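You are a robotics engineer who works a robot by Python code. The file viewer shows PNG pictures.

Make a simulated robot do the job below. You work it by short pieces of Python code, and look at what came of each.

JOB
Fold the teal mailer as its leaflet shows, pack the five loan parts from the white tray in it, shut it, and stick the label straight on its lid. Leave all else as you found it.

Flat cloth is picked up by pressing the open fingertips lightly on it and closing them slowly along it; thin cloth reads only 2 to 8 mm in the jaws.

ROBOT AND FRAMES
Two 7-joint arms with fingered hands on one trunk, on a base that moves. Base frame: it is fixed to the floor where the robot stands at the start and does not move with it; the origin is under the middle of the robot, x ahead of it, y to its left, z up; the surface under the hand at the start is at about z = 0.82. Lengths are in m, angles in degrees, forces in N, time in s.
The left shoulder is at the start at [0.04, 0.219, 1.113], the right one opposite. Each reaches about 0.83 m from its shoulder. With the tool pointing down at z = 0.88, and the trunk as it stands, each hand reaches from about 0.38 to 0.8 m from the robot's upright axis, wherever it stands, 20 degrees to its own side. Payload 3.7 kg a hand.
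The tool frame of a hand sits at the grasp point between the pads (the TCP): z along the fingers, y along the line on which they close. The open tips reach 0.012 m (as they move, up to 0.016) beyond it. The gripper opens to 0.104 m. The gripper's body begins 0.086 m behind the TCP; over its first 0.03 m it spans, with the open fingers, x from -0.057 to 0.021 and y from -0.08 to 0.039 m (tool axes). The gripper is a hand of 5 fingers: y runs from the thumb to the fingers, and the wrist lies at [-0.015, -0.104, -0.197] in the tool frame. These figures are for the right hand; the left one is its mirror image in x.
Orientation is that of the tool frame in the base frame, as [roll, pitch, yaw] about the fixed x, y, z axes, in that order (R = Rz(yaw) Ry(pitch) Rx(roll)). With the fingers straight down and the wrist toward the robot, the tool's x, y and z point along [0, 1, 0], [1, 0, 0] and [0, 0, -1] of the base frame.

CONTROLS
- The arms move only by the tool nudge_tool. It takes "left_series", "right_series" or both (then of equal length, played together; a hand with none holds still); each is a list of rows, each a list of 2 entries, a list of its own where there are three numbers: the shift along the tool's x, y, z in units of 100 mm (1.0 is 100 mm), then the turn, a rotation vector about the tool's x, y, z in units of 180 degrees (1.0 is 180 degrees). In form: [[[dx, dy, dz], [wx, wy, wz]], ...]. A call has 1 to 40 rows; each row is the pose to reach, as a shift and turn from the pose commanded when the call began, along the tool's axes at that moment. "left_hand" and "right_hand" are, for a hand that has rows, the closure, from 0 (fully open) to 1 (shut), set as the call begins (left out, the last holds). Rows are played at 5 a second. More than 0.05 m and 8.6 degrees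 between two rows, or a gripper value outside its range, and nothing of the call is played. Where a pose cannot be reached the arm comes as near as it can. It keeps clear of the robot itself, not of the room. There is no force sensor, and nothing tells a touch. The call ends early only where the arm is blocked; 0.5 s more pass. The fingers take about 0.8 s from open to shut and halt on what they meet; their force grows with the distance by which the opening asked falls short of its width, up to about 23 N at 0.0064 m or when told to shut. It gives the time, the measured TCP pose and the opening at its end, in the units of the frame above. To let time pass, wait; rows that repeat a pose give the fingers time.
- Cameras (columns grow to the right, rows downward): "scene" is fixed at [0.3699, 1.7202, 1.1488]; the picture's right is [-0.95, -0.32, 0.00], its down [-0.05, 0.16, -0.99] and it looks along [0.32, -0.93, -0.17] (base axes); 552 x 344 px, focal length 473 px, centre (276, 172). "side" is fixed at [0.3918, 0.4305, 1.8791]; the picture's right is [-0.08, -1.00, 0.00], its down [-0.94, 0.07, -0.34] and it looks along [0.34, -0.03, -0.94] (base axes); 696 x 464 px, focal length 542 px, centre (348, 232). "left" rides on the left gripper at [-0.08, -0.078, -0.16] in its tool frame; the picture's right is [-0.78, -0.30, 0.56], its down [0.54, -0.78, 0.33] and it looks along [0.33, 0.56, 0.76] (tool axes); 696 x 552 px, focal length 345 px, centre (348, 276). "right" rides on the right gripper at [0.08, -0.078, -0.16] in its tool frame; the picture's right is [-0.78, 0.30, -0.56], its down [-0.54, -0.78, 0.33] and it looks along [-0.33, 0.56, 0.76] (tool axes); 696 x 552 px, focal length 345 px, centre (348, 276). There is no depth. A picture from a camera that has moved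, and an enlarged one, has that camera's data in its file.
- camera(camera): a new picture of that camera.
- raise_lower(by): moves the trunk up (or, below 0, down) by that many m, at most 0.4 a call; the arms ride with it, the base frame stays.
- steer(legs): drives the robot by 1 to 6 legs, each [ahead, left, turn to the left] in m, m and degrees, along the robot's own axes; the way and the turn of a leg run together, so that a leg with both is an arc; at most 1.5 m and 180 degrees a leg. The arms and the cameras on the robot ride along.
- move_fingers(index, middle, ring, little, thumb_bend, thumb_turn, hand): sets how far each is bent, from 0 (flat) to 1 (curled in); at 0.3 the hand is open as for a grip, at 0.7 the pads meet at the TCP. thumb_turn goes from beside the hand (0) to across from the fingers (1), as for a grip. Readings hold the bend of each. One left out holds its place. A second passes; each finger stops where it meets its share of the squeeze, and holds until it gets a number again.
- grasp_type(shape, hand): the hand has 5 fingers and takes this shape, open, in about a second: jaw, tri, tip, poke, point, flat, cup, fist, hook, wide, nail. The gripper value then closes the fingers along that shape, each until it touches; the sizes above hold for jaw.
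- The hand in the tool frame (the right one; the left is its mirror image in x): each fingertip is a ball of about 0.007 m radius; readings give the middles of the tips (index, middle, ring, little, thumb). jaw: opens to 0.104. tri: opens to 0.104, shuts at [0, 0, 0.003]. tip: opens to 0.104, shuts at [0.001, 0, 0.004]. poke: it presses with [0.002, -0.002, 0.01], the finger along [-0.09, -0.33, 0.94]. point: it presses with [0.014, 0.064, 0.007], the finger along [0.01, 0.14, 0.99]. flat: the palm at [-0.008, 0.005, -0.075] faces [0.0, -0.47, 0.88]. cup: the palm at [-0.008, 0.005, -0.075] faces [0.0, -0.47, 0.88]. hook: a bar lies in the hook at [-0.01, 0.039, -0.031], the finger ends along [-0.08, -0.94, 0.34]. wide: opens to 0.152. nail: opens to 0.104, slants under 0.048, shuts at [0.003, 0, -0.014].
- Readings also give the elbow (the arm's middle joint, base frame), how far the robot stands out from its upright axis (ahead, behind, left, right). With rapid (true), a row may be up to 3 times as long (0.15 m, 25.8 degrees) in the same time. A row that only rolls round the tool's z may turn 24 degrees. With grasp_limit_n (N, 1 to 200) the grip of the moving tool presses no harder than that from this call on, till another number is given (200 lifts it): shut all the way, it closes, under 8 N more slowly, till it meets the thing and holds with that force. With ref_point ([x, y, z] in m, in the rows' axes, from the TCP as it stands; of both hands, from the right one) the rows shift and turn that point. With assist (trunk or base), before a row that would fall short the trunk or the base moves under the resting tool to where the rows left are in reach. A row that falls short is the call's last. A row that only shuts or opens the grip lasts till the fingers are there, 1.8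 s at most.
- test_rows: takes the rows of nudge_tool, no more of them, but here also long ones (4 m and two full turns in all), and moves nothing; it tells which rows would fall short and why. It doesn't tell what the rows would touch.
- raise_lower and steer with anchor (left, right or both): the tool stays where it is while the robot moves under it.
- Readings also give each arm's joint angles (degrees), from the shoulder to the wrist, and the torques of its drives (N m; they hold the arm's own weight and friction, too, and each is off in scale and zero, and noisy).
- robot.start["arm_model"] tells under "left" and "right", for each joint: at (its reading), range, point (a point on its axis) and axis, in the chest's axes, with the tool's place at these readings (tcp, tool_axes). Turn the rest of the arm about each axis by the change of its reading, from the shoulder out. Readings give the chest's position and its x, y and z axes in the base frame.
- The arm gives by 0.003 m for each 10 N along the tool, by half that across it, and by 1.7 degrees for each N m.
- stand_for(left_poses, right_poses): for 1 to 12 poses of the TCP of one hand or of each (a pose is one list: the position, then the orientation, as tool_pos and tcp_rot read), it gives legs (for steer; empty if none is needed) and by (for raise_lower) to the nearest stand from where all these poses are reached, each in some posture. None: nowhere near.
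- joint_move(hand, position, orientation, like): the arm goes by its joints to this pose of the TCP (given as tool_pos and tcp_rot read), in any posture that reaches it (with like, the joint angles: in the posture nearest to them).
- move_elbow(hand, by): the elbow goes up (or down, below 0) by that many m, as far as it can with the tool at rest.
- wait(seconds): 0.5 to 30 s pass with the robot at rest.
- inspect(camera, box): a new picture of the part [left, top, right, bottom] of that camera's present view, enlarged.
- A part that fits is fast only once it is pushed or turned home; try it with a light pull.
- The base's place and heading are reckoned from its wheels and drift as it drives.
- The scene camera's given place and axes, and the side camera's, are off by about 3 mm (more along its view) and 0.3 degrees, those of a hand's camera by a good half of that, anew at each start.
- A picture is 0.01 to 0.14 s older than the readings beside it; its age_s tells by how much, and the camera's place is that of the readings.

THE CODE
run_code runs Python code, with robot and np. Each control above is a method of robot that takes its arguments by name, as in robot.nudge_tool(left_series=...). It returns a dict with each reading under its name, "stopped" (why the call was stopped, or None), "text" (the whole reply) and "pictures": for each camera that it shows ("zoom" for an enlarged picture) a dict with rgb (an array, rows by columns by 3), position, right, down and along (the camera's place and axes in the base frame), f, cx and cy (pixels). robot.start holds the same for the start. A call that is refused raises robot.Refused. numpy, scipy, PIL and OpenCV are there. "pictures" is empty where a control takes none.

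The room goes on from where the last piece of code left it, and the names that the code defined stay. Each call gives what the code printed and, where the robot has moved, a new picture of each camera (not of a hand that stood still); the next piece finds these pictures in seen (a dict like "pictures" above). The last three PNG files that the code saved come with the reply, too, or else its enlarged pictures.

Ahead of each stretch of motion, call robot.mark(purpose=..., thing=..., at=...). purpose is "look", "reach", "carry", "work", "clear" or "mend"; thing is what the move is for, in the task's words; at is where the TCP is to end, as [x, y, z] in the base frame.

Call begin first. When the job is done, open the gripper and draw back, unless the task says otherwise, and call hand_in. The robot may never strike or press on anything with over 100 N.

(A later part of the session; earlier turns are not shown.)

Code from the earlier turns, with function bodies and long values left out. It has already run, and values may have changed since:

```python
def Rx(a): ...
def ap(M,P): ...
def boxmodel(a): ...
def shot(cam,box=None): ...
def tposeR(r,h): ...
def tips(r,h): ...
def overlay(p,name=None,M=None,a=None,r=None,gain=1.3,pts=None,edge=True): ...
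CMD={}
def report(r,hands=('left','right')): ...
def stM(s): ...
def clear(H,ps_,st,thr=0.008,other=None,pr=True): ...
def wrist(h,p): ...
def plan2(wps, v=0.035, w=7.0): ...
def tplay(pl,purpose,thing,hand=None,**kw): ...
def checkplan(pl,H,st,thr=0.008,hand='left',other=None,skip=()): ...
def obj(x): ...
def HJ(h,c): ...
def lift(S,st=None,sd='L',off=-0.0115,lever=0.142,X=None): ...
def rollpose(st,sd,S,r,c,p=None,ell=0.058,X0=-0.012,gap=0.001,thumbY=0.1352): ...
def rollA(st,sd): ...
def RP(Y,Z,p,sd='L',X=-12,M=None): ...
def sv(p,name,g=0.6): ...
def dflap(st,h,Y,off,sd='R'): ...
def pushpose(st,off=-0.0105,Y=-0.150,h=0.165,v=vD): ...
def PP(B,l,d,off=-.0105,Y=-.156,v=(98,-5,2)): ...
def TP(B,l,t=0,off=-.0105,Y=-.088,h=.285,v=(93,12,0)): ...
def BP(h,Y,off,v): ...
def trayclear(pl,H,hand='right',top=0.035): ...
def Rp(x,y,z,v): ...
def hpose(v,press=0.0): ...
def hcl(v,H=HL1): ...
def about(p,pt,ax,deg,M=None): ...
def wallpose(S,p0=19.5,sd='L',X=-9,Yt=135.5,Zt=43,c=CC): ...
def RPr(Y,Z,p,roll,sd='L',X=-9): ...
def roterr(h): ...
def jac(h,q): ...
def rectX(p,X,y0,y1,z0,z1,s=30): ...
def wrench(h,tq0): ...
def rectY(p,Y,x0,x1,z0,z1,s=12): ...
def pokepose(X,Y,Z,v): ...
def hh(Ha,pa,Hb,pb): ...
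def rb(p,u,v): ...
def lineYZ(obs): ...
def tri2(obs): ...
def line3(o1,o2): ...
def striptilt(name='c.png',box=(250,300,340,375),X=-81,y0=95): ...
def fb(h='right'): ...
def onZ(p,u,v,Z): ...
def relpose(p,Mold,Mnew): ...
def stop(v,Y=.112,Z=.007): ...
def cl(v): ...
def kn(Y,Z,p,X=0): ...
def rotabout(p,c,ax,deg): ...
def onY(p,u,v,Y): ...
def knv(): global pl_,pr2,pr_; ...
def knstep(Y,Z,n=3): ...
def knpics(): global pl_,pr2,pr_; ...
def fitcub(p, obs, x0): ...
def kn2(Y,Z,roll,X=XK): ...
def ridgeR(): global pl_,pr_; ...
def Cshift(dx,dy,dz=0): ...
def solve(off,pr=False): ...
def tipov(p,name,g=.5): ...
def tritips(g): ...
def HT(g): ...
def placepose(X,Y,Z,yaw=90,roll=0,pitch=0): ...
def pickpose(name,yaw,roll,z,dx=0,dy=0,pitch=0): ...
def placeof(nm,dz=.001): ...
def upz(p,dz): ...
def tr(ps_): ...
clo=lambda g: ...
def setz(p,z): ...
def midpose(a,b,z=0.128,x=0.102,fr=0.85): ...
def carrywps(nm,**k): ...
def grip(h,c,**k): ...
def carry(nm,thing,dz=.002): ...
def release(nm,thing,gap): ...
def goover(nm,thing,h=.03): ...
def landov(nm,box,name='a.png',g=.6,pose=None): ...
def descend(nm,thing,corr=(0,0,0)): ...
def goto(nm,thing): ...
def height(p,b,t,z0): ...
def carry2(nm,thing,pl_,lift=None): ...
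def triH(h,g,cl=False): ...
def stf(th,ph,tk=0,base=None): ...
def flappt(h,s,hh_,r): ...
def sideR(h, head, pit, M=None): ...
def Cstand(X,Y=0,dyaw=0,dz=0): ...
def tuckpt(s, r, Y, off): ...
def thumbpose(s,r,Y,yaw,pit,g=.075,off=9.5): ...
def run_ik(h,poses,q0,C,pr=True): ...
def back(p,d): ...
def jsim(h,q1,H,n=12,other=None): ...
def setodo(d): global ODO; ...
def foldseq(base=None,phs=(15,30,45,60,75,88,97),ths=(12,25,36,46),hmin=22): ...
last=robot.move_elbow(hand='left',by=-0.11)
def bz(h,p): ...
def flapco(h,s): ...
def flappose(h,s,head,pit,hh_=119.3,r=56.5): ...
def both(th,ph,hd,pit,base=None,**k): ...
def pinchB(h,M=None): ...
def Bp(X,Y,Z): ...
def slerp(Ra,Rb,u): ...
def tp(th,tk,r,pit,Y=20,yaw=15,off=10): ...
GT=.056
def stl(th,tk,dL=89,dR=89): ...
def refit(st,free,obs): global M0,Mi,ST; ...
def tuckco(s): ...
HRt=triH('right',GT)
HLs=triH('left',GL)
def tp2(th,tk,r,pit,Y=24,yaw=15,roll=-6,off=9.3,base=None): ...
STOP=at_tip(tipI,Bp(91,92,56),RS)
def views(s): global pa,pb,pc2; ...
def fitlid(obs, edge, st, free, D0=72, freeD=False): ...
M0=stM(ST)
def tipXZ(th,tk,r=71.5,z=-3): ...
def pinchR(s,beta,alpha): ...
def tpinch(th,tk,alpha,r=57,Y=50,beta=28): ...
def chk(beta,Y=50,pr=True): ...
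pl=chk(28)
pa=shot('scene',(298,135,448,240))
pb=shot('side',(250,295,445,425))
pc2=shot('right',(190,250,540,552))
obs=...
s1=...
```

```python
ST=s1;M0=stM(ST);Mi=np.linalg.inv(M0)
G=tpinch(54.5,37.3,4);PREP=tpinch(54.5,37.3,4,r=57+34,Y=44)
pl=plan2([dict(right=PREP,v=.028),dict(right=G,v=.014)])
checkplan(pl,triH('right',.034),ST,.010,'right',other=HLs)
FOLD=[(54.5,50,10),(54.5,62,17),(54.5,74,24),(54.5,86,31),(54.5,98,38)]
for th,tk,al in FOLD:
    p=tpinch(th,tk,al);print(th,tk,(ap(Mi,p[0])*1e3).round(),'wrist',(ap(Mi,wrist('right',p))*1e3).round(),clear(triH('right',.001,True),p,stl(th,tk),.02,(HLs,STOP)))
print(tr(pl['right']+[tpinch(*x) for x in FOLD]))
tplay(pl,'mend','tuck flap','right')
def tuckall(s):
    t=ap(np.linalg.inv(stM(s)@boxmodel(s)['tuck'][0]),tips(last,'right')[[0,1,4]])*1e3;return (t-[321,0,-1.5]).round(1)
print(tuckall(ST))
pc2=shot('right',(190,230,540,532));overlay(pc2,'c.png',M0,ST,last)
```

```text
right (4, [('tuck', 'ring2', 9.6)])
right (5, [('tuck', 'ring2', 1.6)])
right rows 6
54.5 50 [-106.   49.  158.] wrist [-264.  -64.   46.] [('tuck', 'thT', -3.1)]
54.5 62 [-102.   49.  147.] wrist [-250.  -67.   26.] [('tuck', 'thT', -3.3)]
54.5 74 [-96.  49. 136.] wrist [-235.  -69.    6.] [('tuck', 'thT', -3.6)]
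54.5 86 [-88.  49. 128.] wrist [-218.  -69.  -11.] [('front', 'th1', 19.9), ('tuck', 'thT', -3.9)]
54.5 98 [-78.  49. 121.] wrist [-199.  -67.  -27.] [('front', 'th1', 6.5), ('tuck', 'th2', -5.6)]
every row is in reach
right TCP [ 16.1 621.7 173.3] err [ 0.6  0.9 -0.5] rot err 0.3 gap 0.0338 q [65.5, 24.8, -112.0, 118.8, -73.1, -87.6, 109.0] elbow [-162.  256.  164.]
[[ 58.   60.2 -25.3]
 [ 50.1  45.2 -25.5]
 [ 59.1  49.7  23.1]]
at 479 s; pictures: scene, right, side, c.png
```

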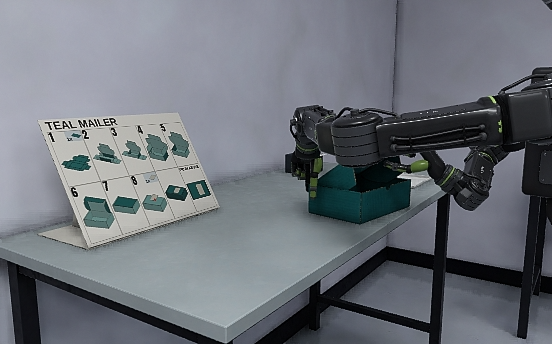

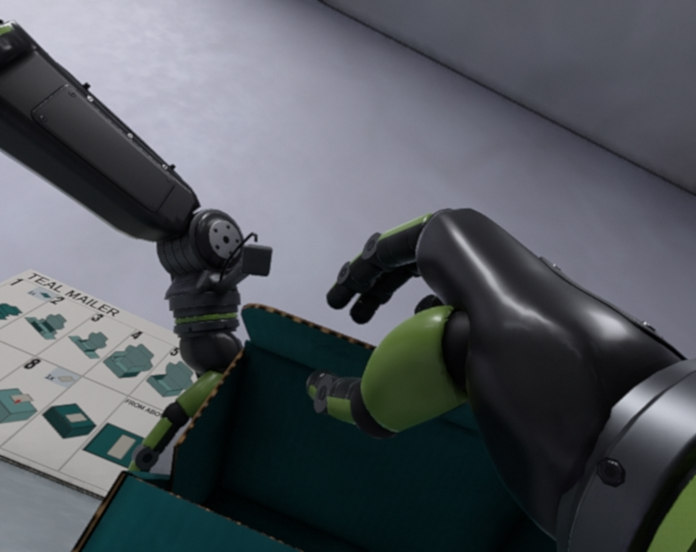

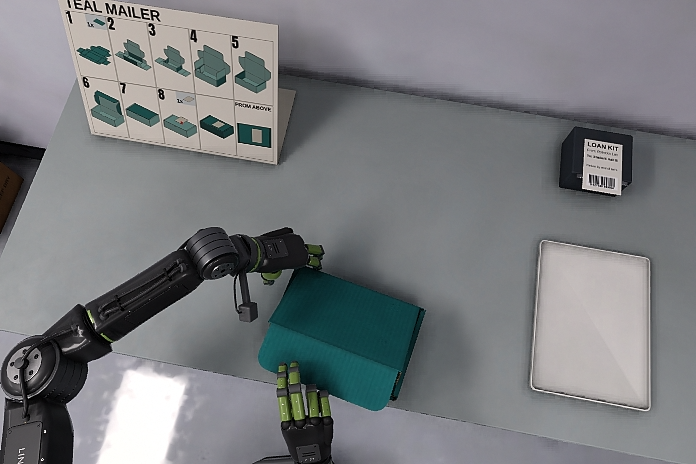

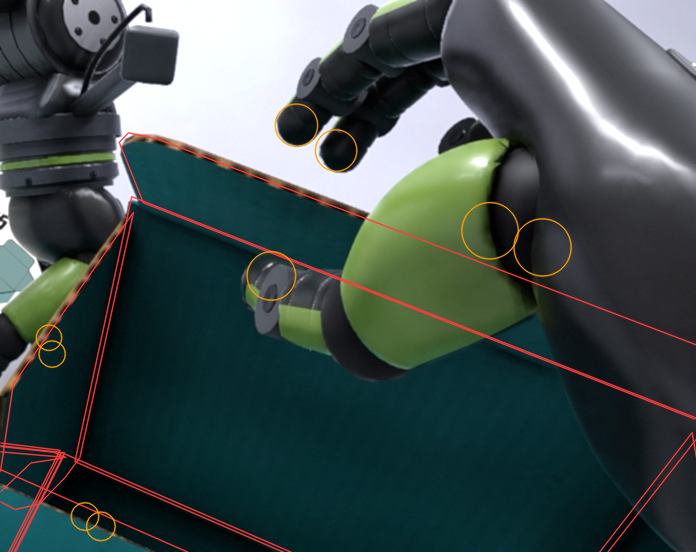

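```python
grip('right',1.0,grasp_limit_n=15,quiet=True);print(last['right_fingertips'],tuckall(ST))
FOLD=[(54.5,50,10),(54.5,62,17),(54.3,75,24),(54,88,31),(53.7,100,38)]
pl=plan2([dict(right=tpinch(*x),v=.010,w=5) for x in FOLD]);print(len(pl['right']))
tplay(pl,'work','tuck flap','right');report(last,['left']);print(last['right_fingertips'],last['left_fingertips'][0],tuckall(stl(54.5,96)))
pa=shot('scene',(298,135,448,240));overlay(pa,'a.png',M0,stl(54.5,96),last)
pb=shot('side',(250,290,445,420));overlay(pb,'b.png',M0,stl(54.5,96),last)
pc2=shot('right');overlay(pc2,'c.png',M0,stl(54.5,96),last)
```

```text
[[0.0096, 0.0049, 0.0047], [-0.0093, 0.0047, 0.0031], [-0.0245, -0.0053, -0.0628], [-0.0361, -0.0075, -0.0676], [-0.0004, -0.0075, 0.0028]] [[59.2 60.3 -6.2]
 [51.6 42.9 -6.1]
 [56.9 50.2  6.1]]
9
right TCP [ 42.9 617.  125.6] err [-4.3  0.8  0.8] rot err 1.0 gap 0.0 q [63.2, 18.2, -119.2, 88.4, -97.9, -93.4, 106.1] elbow [-157.  289.  150.]
left TCP [205.7 670.7  62.5] err [ 3.3 -1.  -0.5] rot err 0.9 gap 0.0757 q [78.1, 33.0, -75.9, 72.9, 85.9, -57.7, -12.7] elbow [-59. 957. 245.]
[[0.0081, 0.0057, 0.004], [-0.0082, 0.006, 0.0024], [-0.0246, -0.0041, -0.0651], [-0.0371, -0.0057, -0.0704], [0.0008, -0.0089, 0.0039]] [-0.0087, 0.0458, 0.004] [[55.4 59.8 -6.4]
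 [48.8 44.9 -7.9]
 [59.2 49.2  5.4]]
at 484 s; pictures: scene, right, side, a.png, b.png, c.png
```

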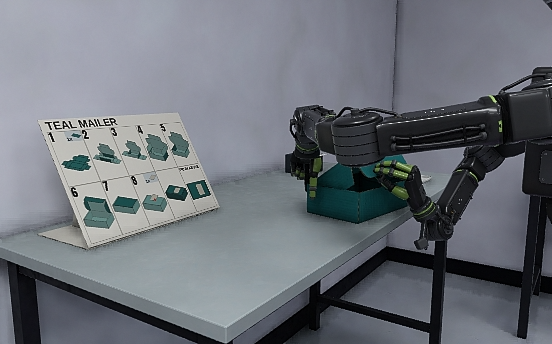

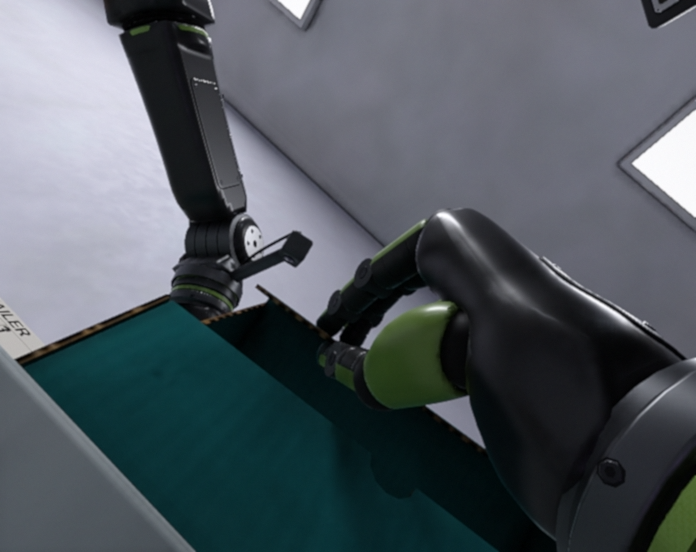

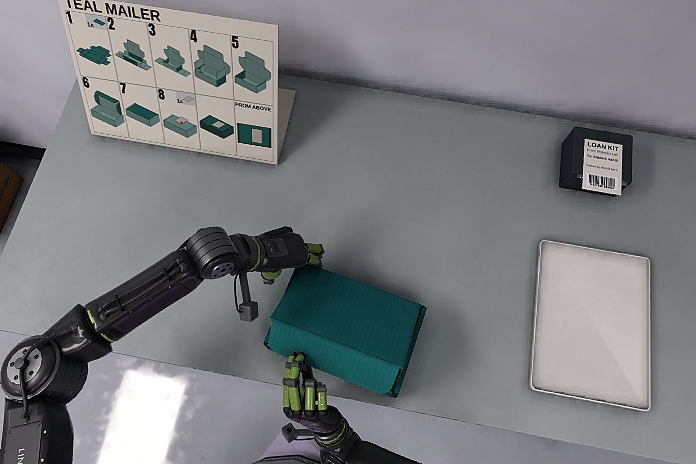

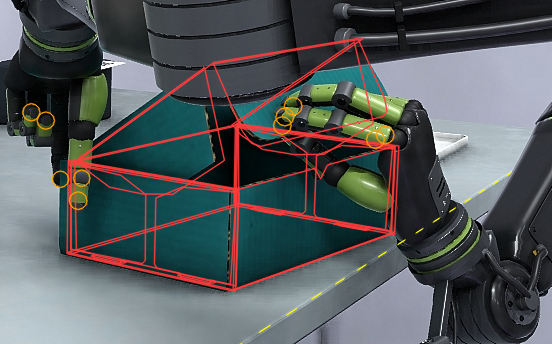

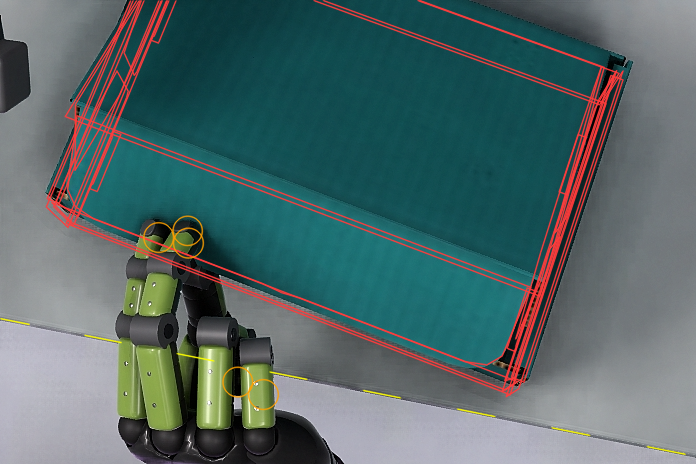

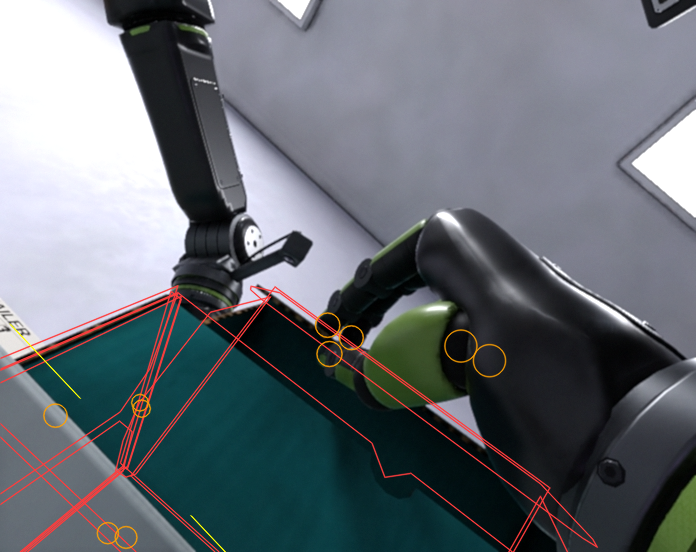

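```python
sv(pa,'a.png',.5);sv(pb,'b.png',.5)
pc2=shot('right',(150,250,450,488));sv(pc2,'c.png',.45)
```

```text
at 484 s; pictures: a.png, b.png, c.png
```

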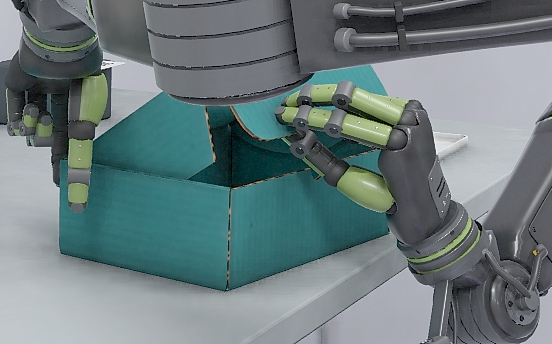

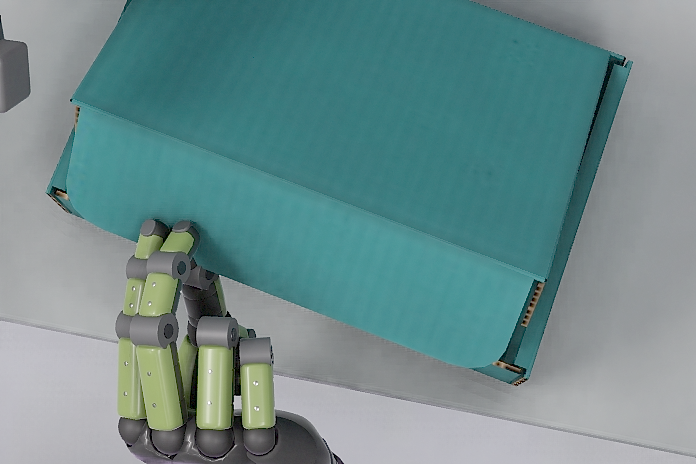

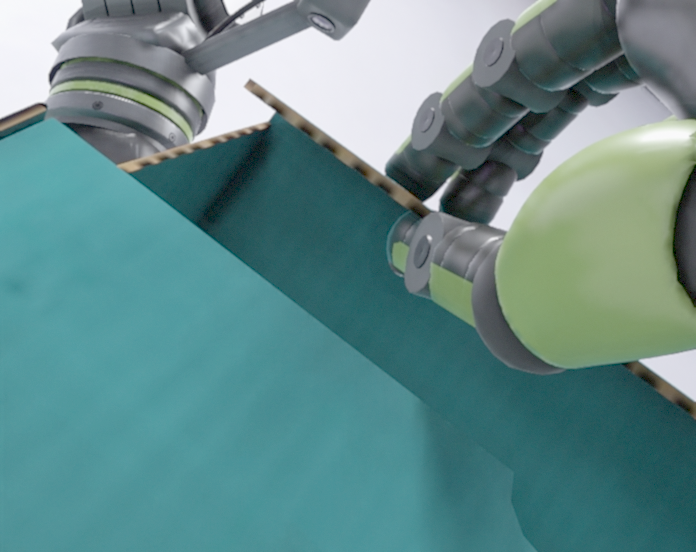

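```python
obs=[('lid',(321,-115,-3),pb,546,279),('lid',(321,115,-3),pb,71,100),('back',(160,-123,-3),pb,625,57),('SR',(-83,-205,-3),pb,528,380),('SL',(-83,205,-3),pb,46,192),
 ('SL',(-83,126,-3),pa,226,290),('SL',(83,126,-3),pa,60,253),('dL',(290,184,-1.5),pa,215,159)]
s1=fitlid(obs,[(pb,120,236,70),(pb,440,360,-70),(pa,275,139,80)],stl(54,90),['x','y','yaw','lid','tuck'],D0=71.3)
ST=s1;M0=stM(ST);Mi=np.linalg.inv(M0);print(tuckall(ST),clear(triH('right',.001,True),tposeR(last,'right'),ST,.025))
print((ap(Mi,tips(last,'left'))*1e3).round(1)[[0,1,4]])
```

```text
{'x': 0.1197, 'y': 0.5535, 'yaw': -9.9, 'lid': 55.8, 'tuck': 87.8} theta 54.8 D,Y [ 71.3  79.  -83.7  80.8] res [-0.3, 0.7, 0.2, 0.1, -0.0, 0.3, 0.2, -0.4, -0.0, 0.2, -0.1, 0.6, -0.8, -0.1, 1.0, 1.3, 0.1, -0.3, 0.1, -0.2, -0.3, -1.6, 0.2]
[[58.7 59.7 -4. ]
 [52.3 44.8 -6.3]
 [60.8 49.2  8.3]] [('front', 'th1', 12.5), ('tuck', 'idxT', -2.9), ('table', 'flange', 23.2)]
[[ 89.5  90.7  55.7]
 [102.1 103.8  55. ]
 [ 34.1 163.3  56.5]]
at 484 s; pictures: none, as the robot has not moved
```

```python
a=CMD['right'];q0=tuckpt(stl(54.8,87.8),58,50,0)
def rel(th,tk,dal=0,fwd=0):
    p=(a[0]+tuckpt(stl(th,tk),58,50,0)-q0+M0[:3,0]*fwd,a[1]);return (p[0],p[1]@Rx(dal))
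W=[dict(right=rel(54.5,94),v=.006),dict(right=rel(54.3,100),v=.005),dict(right=rel(54.5,88,3,-.003),v=.010),dict(right=rel(54.5,77,8,-.006),v=.010)]
pl=plan2(W);print([(ap(Mi,p[0])*1e3).round().tolist() for p in pl['right']])
tplay(pl,'work','tuck flap','right');report(last,['left'])
pa=shot('scene',(298,135,448,240));overlay(pa,'a.png',M0,stl(54.5,77),last)
pb=shot('side',(250,290,445,420));overlay(pb,'b.png',M0,stl(54.5,77),last)
print(tuckall(stl(54.5,77)))
```

```text
[[-79.0, 49.0, 120.0], [-74.0, 49.0, 118.0], [-72.0, 49.0, 117.0], [-83.0, 49.0, 122.0], [-92.0, 49.0, 127.0], [-96.0, 49.0, 130.0]]
right TCP [ 30.6 619.8 133.2] err [-3.1  1.2  0. ] rot err 1.0 gap 0.0 q [63.9, 20.8, -118.4, 100.0, -90.8, -89.7, 97.7] elbow [-157.  276.  156.]
left TCP [205.7 670.2  62.7] err [ 3.3 -1.5 -0.3] rot err 0.8 gap 0.0749 q [78.1, 33.1, -75.9, 73.2, 85.9, -57.6, -12.6] elbow [-59. 957. 245.]
[[61.8 60.7 -5.5]
 [56.6 45.4 -8.4]
 [65.2 48.6  5.7]]
at 486 s; pictures: scene, right, side, a.png, b.png
```

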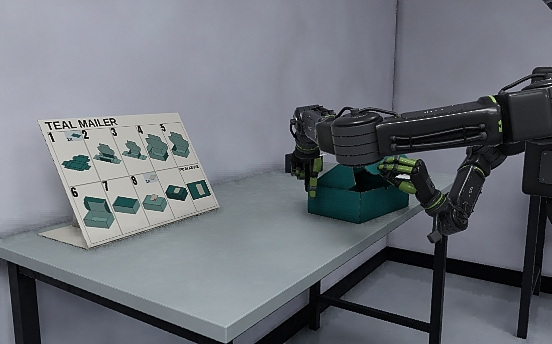

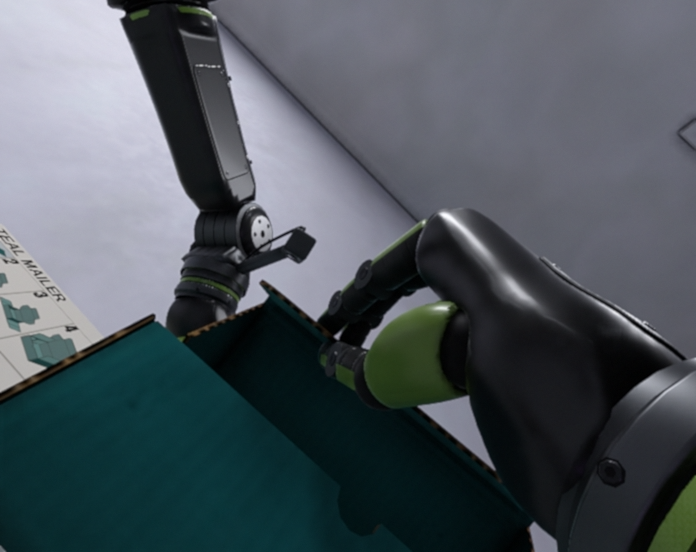

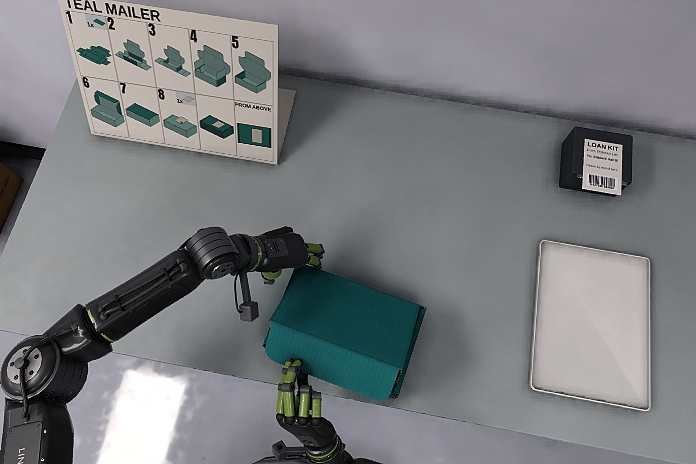

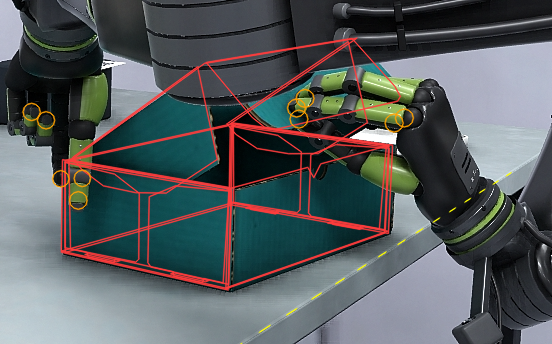

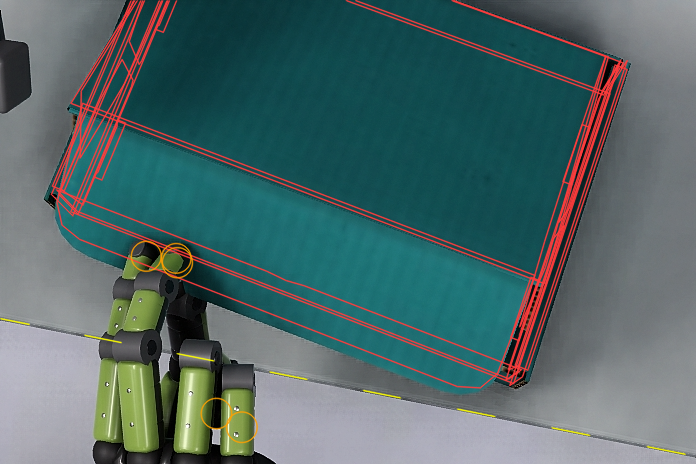

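```python
ST['x']-=.0018;M0=stM(ST);Mi=np.linalg.inv(M0)
a=CMD['right'];sN=stl(55,75);dT=(stM(sN)@boxmodel(sN)['tuck'][0])[:3,0]
w1=(a[0]+dT*.018-M0[:3,0]*.008,a[1]);w2=(w1[0]-M0[:3,0]*.022+[0,0,-.002],a[1]@Rx(6))
plA=plan2([dict(right=w1,v=.014),dict(right=w2,v=.02)]);plA={'right':[a]+plA['right']}
T1=tp2(55,74,58,27,Y=42,off=19)
sav=dict(CMD);CMD['right']=w2
w3=(Bp(-150,42,160),slerp(w2[1],T1[1],.35));w4=(Bp(-112,45,200),slerp(w2[1],T1[1],.72));w5=(T1[0]+M0[:3,:3]@np.array([-.008,0,.018]),slerp(w2[1],T1[1],.97))
plB=plan2([dict(right=w3,v=.035,w=8),dict(right=w4,v=.035,w=8),dict(right=w5,v=.03,w=8),dict(right=T1,v=.012)]);CMD.update(sav)
checkplan(plA,triH('right',.016),sN,.008,'right',other=HLs);checkplan(plB,HRt,sN,.012,'right',other=HLs)
FIN=[(55,85,56,28),(55,97,52,26),(55.5,108,48,24),(56,116,46,23),(62,116,43,23),(68,115,39,24),(73,112,35,26)]
for x in FIN: print(x,clear(HRt,tp2(*x,Y=42),stl(x[0],x[1]),.015,(HLs,CMD['left'])))
print(tr(plA['right'][1:]+plB['right']+[tp2(*x,Y=42) for x in FIN]))
```

```text
right (0, [('tuck', 'idxT', 0.6)])
right (1, [('tuck', 'idxT', 0.2)])
right (2, [('tuck', 'idxT', 3.8)])
right rows 5
right (10, [('lid', 'idxT', 8.0), ('tuck', 'idxT', 8.2)])
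right (11, [('lid', 'idxT', 1.3), ('tuck', 'idxT', 1.9)])
right rows 12
(55, 85, 56, 28) [('lid', 'idxT', -3.2), ('tuck', 'thT', 0.3)]
(55, 97, 52, 26) [('lid', 'idxT', -2.2), ('tuck', 'thT', 0.2)]
(55.5, 108, 48, 24) [('lid', 'idxT', 0.4), ('tuck', 'thT', 0.1)]
(56, 116, 46, 23) [('lid', 'ring2', 0.4), ('tuck', 'thT', 0.1)]
(62, 116, 43, 23) [('lid', 'idxT', 1.1), ('tuck', 'thT', 0.0)]
(68, 115, 39, 24) [('front', 'thT', 14.2), ('lid', 'idxT', 0.8), ('tuck', 'thT', -0.0)]
(73, 112, 35, 26) [('front', 'thT', 4.1), ('lid', 'idxT', 1.8), ('tuck', 'thT', -0.0)]
every row is in reach
at 486 s; pictures: scene, side
```

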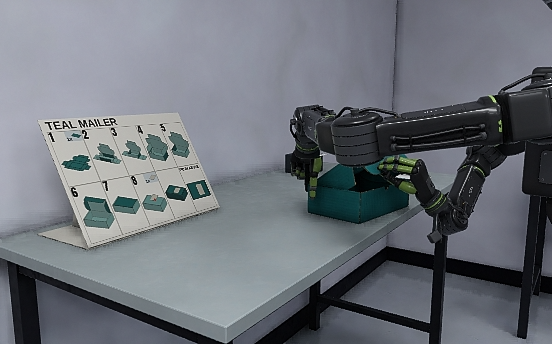

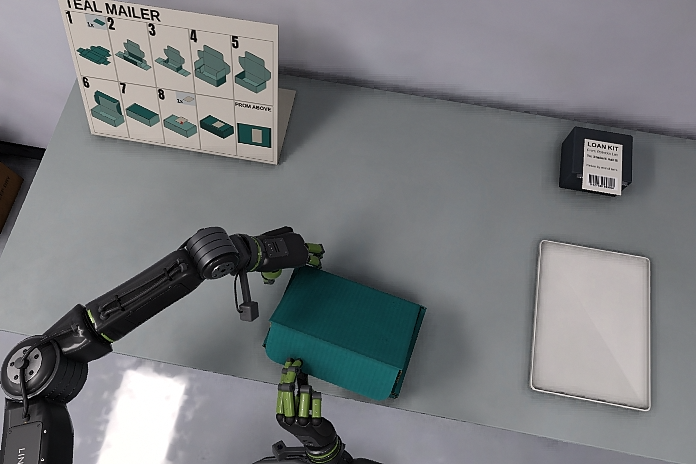

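```python
T1=tp2(55,74,55,34,Y=42,off=17)
tplay(plA,'clear','tuck flap','right',rh=clo(.016),grasp_limit_n=200,quiet=True)
w3=(Bp(-150,42,160),slerp(w2[1],T1[1],.35));w4=(Bp(-112,45,200),slerp(w2[1],T1[1],.72));w5=(T1[0]+M0[:3,:3]@np.array([-.008,0,.018]),slerp(w2[1],T1[1],.97))
plB=plan2([dict(right=w3,v=.035,w=8),dict(right=w4,v=.035,w=8),dict(right=w5,v=.03,w=8),dict(right=T1,v=.012)])
checkplan(plB,HRt,sN,.012,'right',other=HLs)
tplay(plB,'reach','tuck flap','right',rh=clo(GT));report(last,['left'])
pa=shot('scene',(298,135,448,240));sv(pa,'a.png',.5)
pb=shot('side',(250,290,445,420));sv(pb,'b.png',.5)
pc2=shot('right');overlay(pc2,'c.png',M0,sN,last)
```

```text
right (10, [('lid', 'idxT', 9.0), ('tuck', 'thT', 9.0)])
right rows 11
right TCP [ 49.9 616.4 173.6] err [-1.9  1.1 -0.4] rot err 0.1 gap 0.0533 q [60.3, 9.3, -68.5, 123.8, -4.0, -103.9, 59.2] elbow [-140.  332.  148.]
left TCP [202.9 671.6  62.8] err [ 0.4 -0.1 -0.2] rot err 0.3 gap 0.0759 q [77.9, 33.3, -75.9, 73.4, 86.1, -57.7, -13.2] elbow [-59. 962. 244.]
at 491 s; pictures: scene, right, side, a.png, b.png, c.png
```

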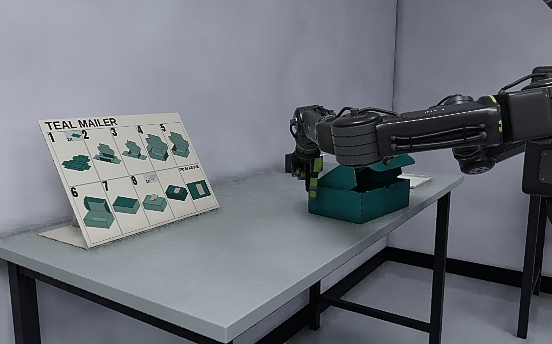

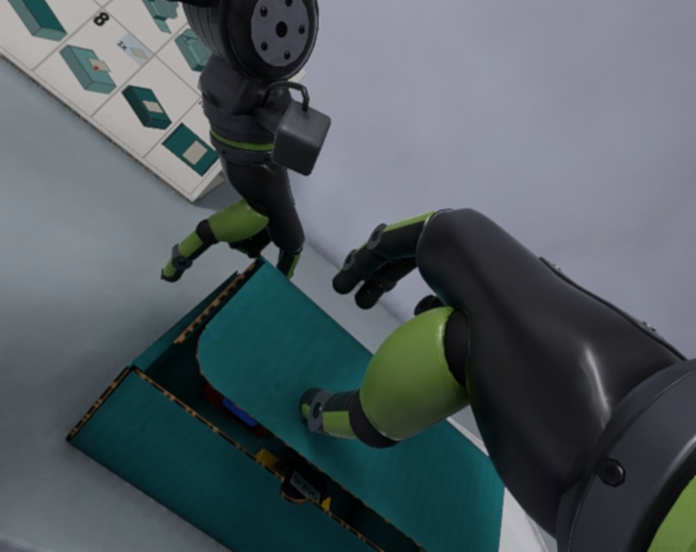

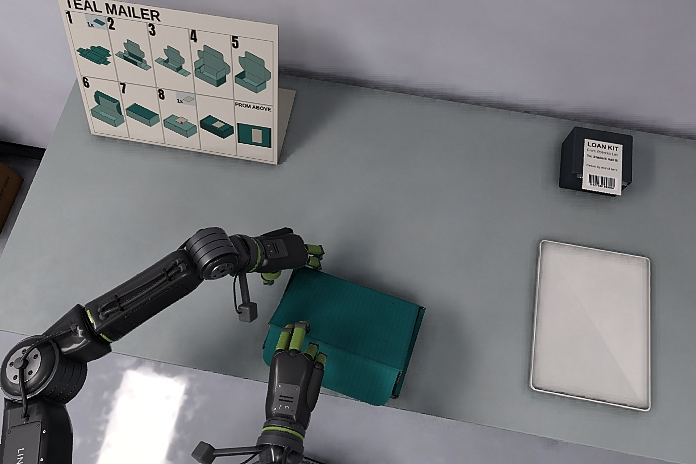

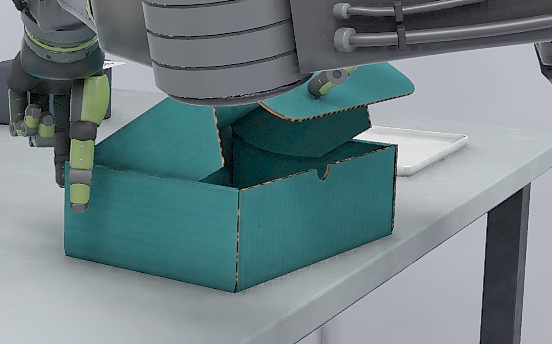

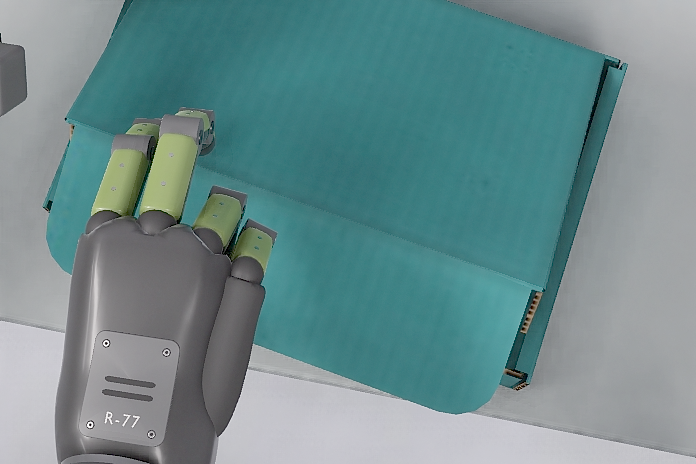

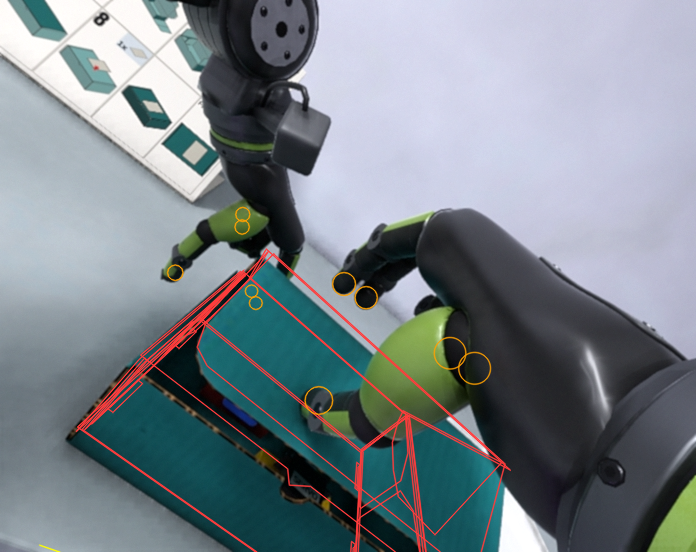

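```python
obs=[('lid',(321,-115,-3),pb,545,291),('lid',(321,115,-3),pb,66,119),('back',(160,-123,-3),pb,620,59),('SR',(-83,-205,-3),pb,531,385),('SL',(-83,205,-3),pb,42,208),
 ('SL',(-83,126,-3),pa,235,292),('SL',(83,126,-3),pa,65,255),('dL',(290,184,-1.5),pa,223,166)]
s1=fitlid(obs,[(pb,270,349,-10),(pb,440,411,-70),(pa,310,118,80),(pa,400,98,-70)],stl(55,70),['x','y','yaw','lid','tuck'],D0=71.3)
ST=s1;M0=stM(ST);Mi=np.linalg.inv(M0);print(tuckall(ST))
print((ap(Mi,tips(last,'left'))*1e3).round(1)[[0,1,4]])
overlay(pc2,'c.png',M0,ST,last)
```

```text
{'x': 0.1153, 'y': 0.5544, 'yaw': -8.7, 'lid': 57.1, 'tuck': 65.4} theta 56.2 D,Y [ 71.3  -6.1 -88.8  75.1 -70.1] res [-0.8, 0.1, 0.2, 0.6, 0.1, 0.5, -0.5, -0.4, 0.6, -0.6, -0.1, 0.1, -0.6, -0.2, 1.5, 0.1, 0.1, -0.4, 0.1, -0.1, 0.1, 0.4, -0.2, -0.9, 0.1]
[[-14.4  67.1 -13.2]
 [-18.6  50.1 -12.8]
 [ 51.3  44.2 -10.7]]
[[ 90.9  89.9  55.9]
 [105.4 101.5  55.2]
 [ 39.4 163.2  56.8]]
at 491 s; pictures: c.png
```

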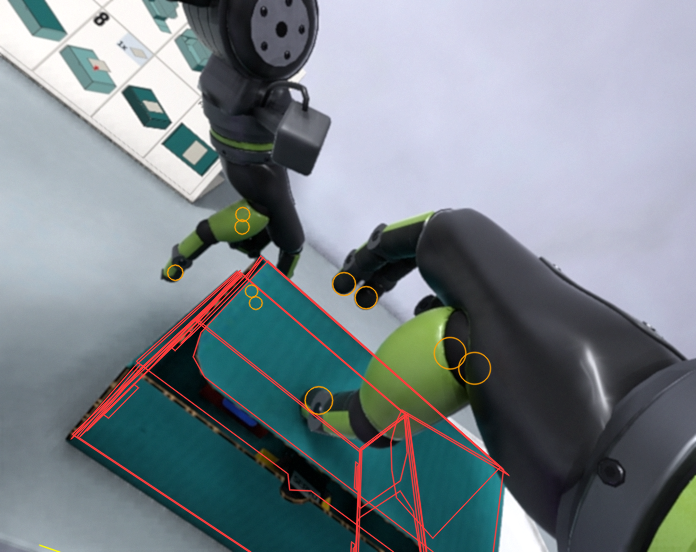

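```python
def tp3(th,tk,r,pit,fr,Y=45):
    p=tp2(th,tk,r,pit,Y=Y,off=9.3-3.0*fr);return (p[0]+M0[:3,0]*.005*fr,p[1])
A=[(56.2,66,59,35,0),(56.2,76,58,36,.35),(56.2,87,56,35,.7),(56.2,99,52,32,1),(56.2,110,49,29,1),(56.5,116,47,27,1)]
for x in A: print(x,clear(HRt,tp2(*x[:4],Y=45),stl(x[0],x[1]),.015,(HLs,CMD['left'])))
pl=plan2([dict(right=tp3(*x),v=.009) for x in A])
tplay(pl,'work','tuck flap','right');report(last,['left']);print(last['right_fingertips'])
pa=shot('scene',(298,135,448,240));sv(pa,'a.png',.5)
pb=shot('side',(250,290,445,420));sv(pb,'b.png',.5)
pc2=shot('right');sv(pc2,'c.png',.5)
```

```text
(56.2, 66, 59, 35, 0) [('lid', 'idxT', 7.8), ('tuck', 'thT', 0.3)]
(56.2, 76, 58, 36, 0.35) [('lid', 'idxT', 1.4), ('tuck', 'thT', 0.3)]
(56.2, 87, 56, 35, 0.7) [('lid', 'idxT', -0.5), ('tuck', 'thT', 0.3)]
(56.2, 99, 52, 32, 1) [('lid', 'idxT', 0.6), ('tuck', 'thT', 0.2)]
(56.2, 110, 49, 29, 1) [('lid', 'idxT', 2.5), ('tuck', 'thT', 0.1)]
(56.5, 116, 47, 27, 1) [('lid', 'ring2', -0.2), ('tuck', 'thT', 0.1)]
right TCP [ 92.9 611.9 142.3] err [-1.3  0.4 -0.2] rot err 0.4 gap 0.0575 q [60.7, 10.5, -65.7, 113.6, 4.8, -95.3, 56.8] elbow [-138.  330.  148.]
left TCP [203.1 672.8  62.5] err [ 0.6  1.1 -0.5] rot err 0.5 gap 0.0749 q [78.0, 33.2, -75.9, 73.2, 86.0, -57.8, -12.9] elbow [-59. 962. 244.]
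[[0.0089, 0.0342, 0.0043], [-0.0086, 0.0349, 0.0043], [-0.0248, -0.0066, -0.0561], [-0.0357, -0.0093, -0.0609], [-0.0003, -0.0378, 0.0034]]
at 493 s; pictures: scene, right, side, a.png, b.png, c.png
```

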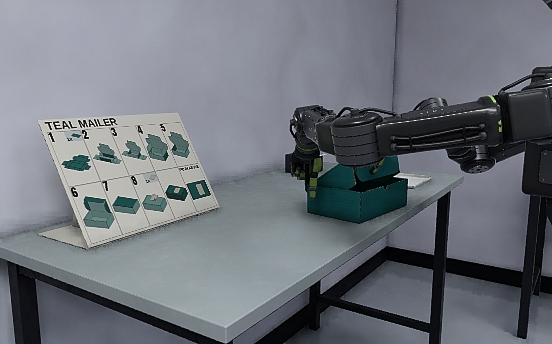

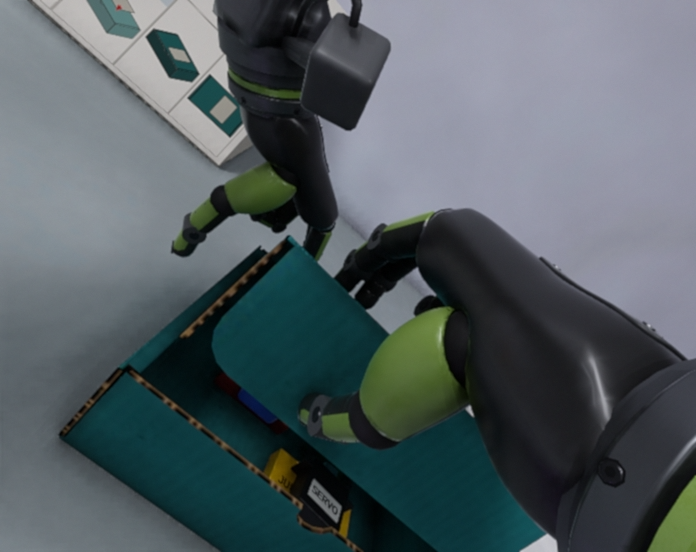

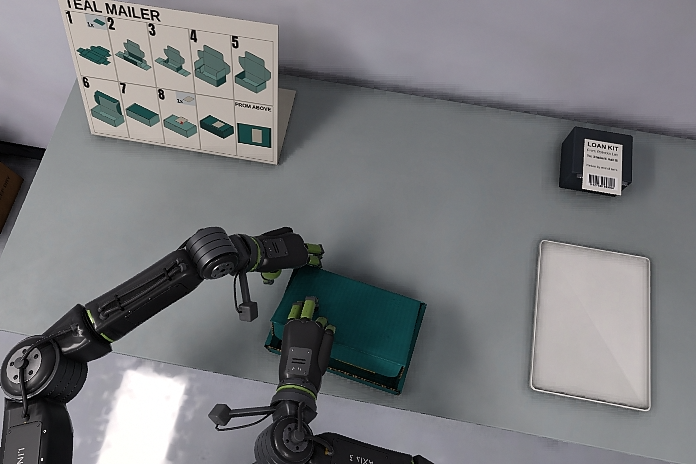

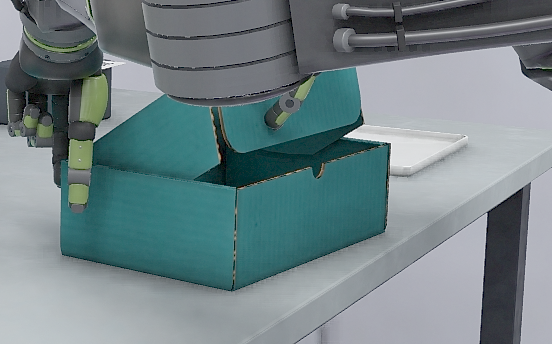

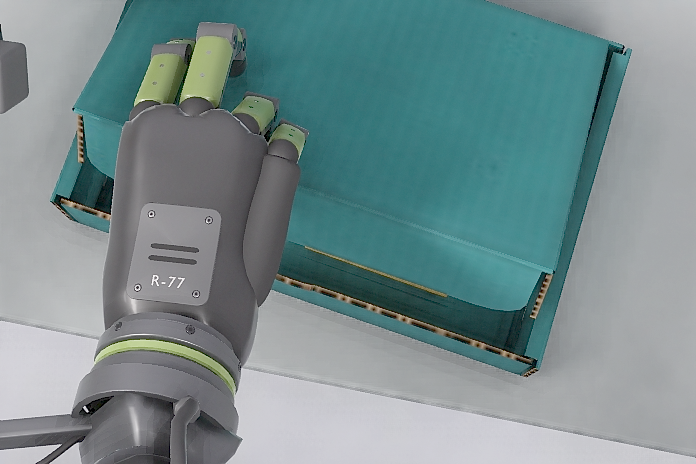

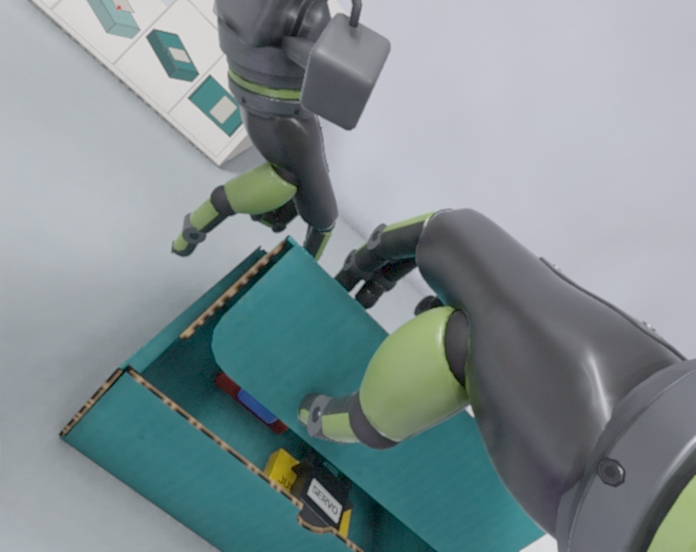

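```python
obs=[('lid',(321,-115,-3),pb,554,273),('lid',(321,115,-3),pb,73,110),('back',(160,-123,-3),pb,624,45),('SR',(-83,-205,-3),pb,541,369),('SL',(-83,205,-3),pb,50,201),
 ('SL',(-83,126,-3),pa,232,290),('SL',(83,126,-3),pa,61,254),('SR',(-83,-126,-3),pa,386,232),('dL',(290,184,-1.5),pa,220,163)]
s1=fitlid(obs,[(pb,305,246,-10),(pb,450,297,-70),(pa,255,152,80),(pa,345,127,-70)],stl(56,114),['x','y','yaw','lid','tuck'],D0=71.3)
ST=s1;M0=stM(ST);Mi=np.linalg.inv(M0);print(tuckall(ST),clear(HRt,tposeR(last,'right'),ST,.015))
print((ap(Mi,tips(last,'left'))*1e3).round(1)[[0,1,4]])
THE=ST['lid']+ST['B']-90
print(((CMD['right'][0]-tp2(THE,ST['tuck'],tuckall(ST)[2,0],27,Y=tuckall(ST)[2,1])[0])@M0[:3,:3]*1e3).round(1))
```

```text
{'x': 0.1213, 'y': 0.5524, 'yaw': -7.8, 'lid': 56.9, 'tuck': 111.3} theta 55.9 D,Y [ 71.3  -1.5 -75.5  72.4 -75.3] res [-0.5, 0.5, 0.4, 0.7, 0.2, -0.0, -0.6, 0.0, 0.4, -0.4, -0.2, 0.3, -0.8, -0.1, -0.4, -1.0, 1.1, 0.9, -0.1, 0.4, 0.1, -0.2, -0.3, -1.4, -0.2, -0.7, 0.2]
[[ 7.  71.3 46.9]
 [ 4.2 54.4 50.4]
 [50.3 46.5 -5.8]] [('lid', 'ring2', -1.9), ('tuck', 'thT', -4.7)]
[[ 87.5  90.2  55.4]
 [100.9 102.4  54.9]
 [ 35.5 164.7  56.5]]
[ 6.5  0.1 -0.1]
at 493 s; pictures: none, as the robot has not moved
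```

```python
a=CMD['right'];n0=tp2(55.9,112,50,27,Y=46);D_=a[0]-n0[0]
def tp4(th,tk,r,pit):
    p=tp2(th,tk,r,pit,Y=46);return (p[0]+D_,p[1])
Bq=[(60,113,47,26),(65,113,43,26),(70,112,38,26),(75,109,33,27)]
for x in Bq: print(x,clear(HRt,tp2(*x,Y=46),stl(x[0],x[1]),.015,(HLs,CMD['left'])))
pl=plan2([dict(right=tp4(*x),v=.009) for x in Bq])
tplay(pl,'work','lid of the mailer','right');report(last,['left']);print(last['right_fingertips'])
pa=shot('scene',(298,135,448,240));sv(pa,'a.png',.5)
pb=shot('side',(250,280,445,410));sv(pb,'b.png',.5)
pc2=shot('right');sv(pc2,'c.png',.5)
```

```text
(60, 113, 47, 26) [('lid', 'ring2', -0.6), ('tuck', 'thT', 0.1)]
(65, 113, 43, 26) [('lid', 'idxT', 0.8), ('tuck', 'thT', 0.0)]
(70, 112, 38, 26) [('front', 'thT', 9.5), ('lid', 'idxT', 1.5), ('tuck', 'thT', 0.0)]
(75, 109, 33, 27) [('front', 'thT', 0.5), ('lid', 'idxT', 2.7), ('tuck', 'thT', 0.0)]
right TCP [ 83.  614.9 109.7] err [-1.7  2.1  2.4] rot err 0.4 gap 0.0556 q [56.9, 12.3, -69.3, 115.0, 0.5, -92.6, 59.7] elbow [-153.  322.  131.]
left TCP [203.6 672.9  62.7] err [ 1.1  1.2 -0.3] rot err 0.7 gap 0.0748 q [78.1, 33.2, -75.9, 73.2, 85.9, -57.7, -12.7] elbow [-59. 958. 246.]
[[0.0083, 0.037, 0.0036], [-0.0093, 0.0356, 0.0037], [-0.025, -0.0068, -0.0547], [-0.0357, -0.0093, -0.0609], [0.0002, -0.0342, 0.003]]
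at 494 s; pictures: scene, right, side, a.png, b.png, c.png
```

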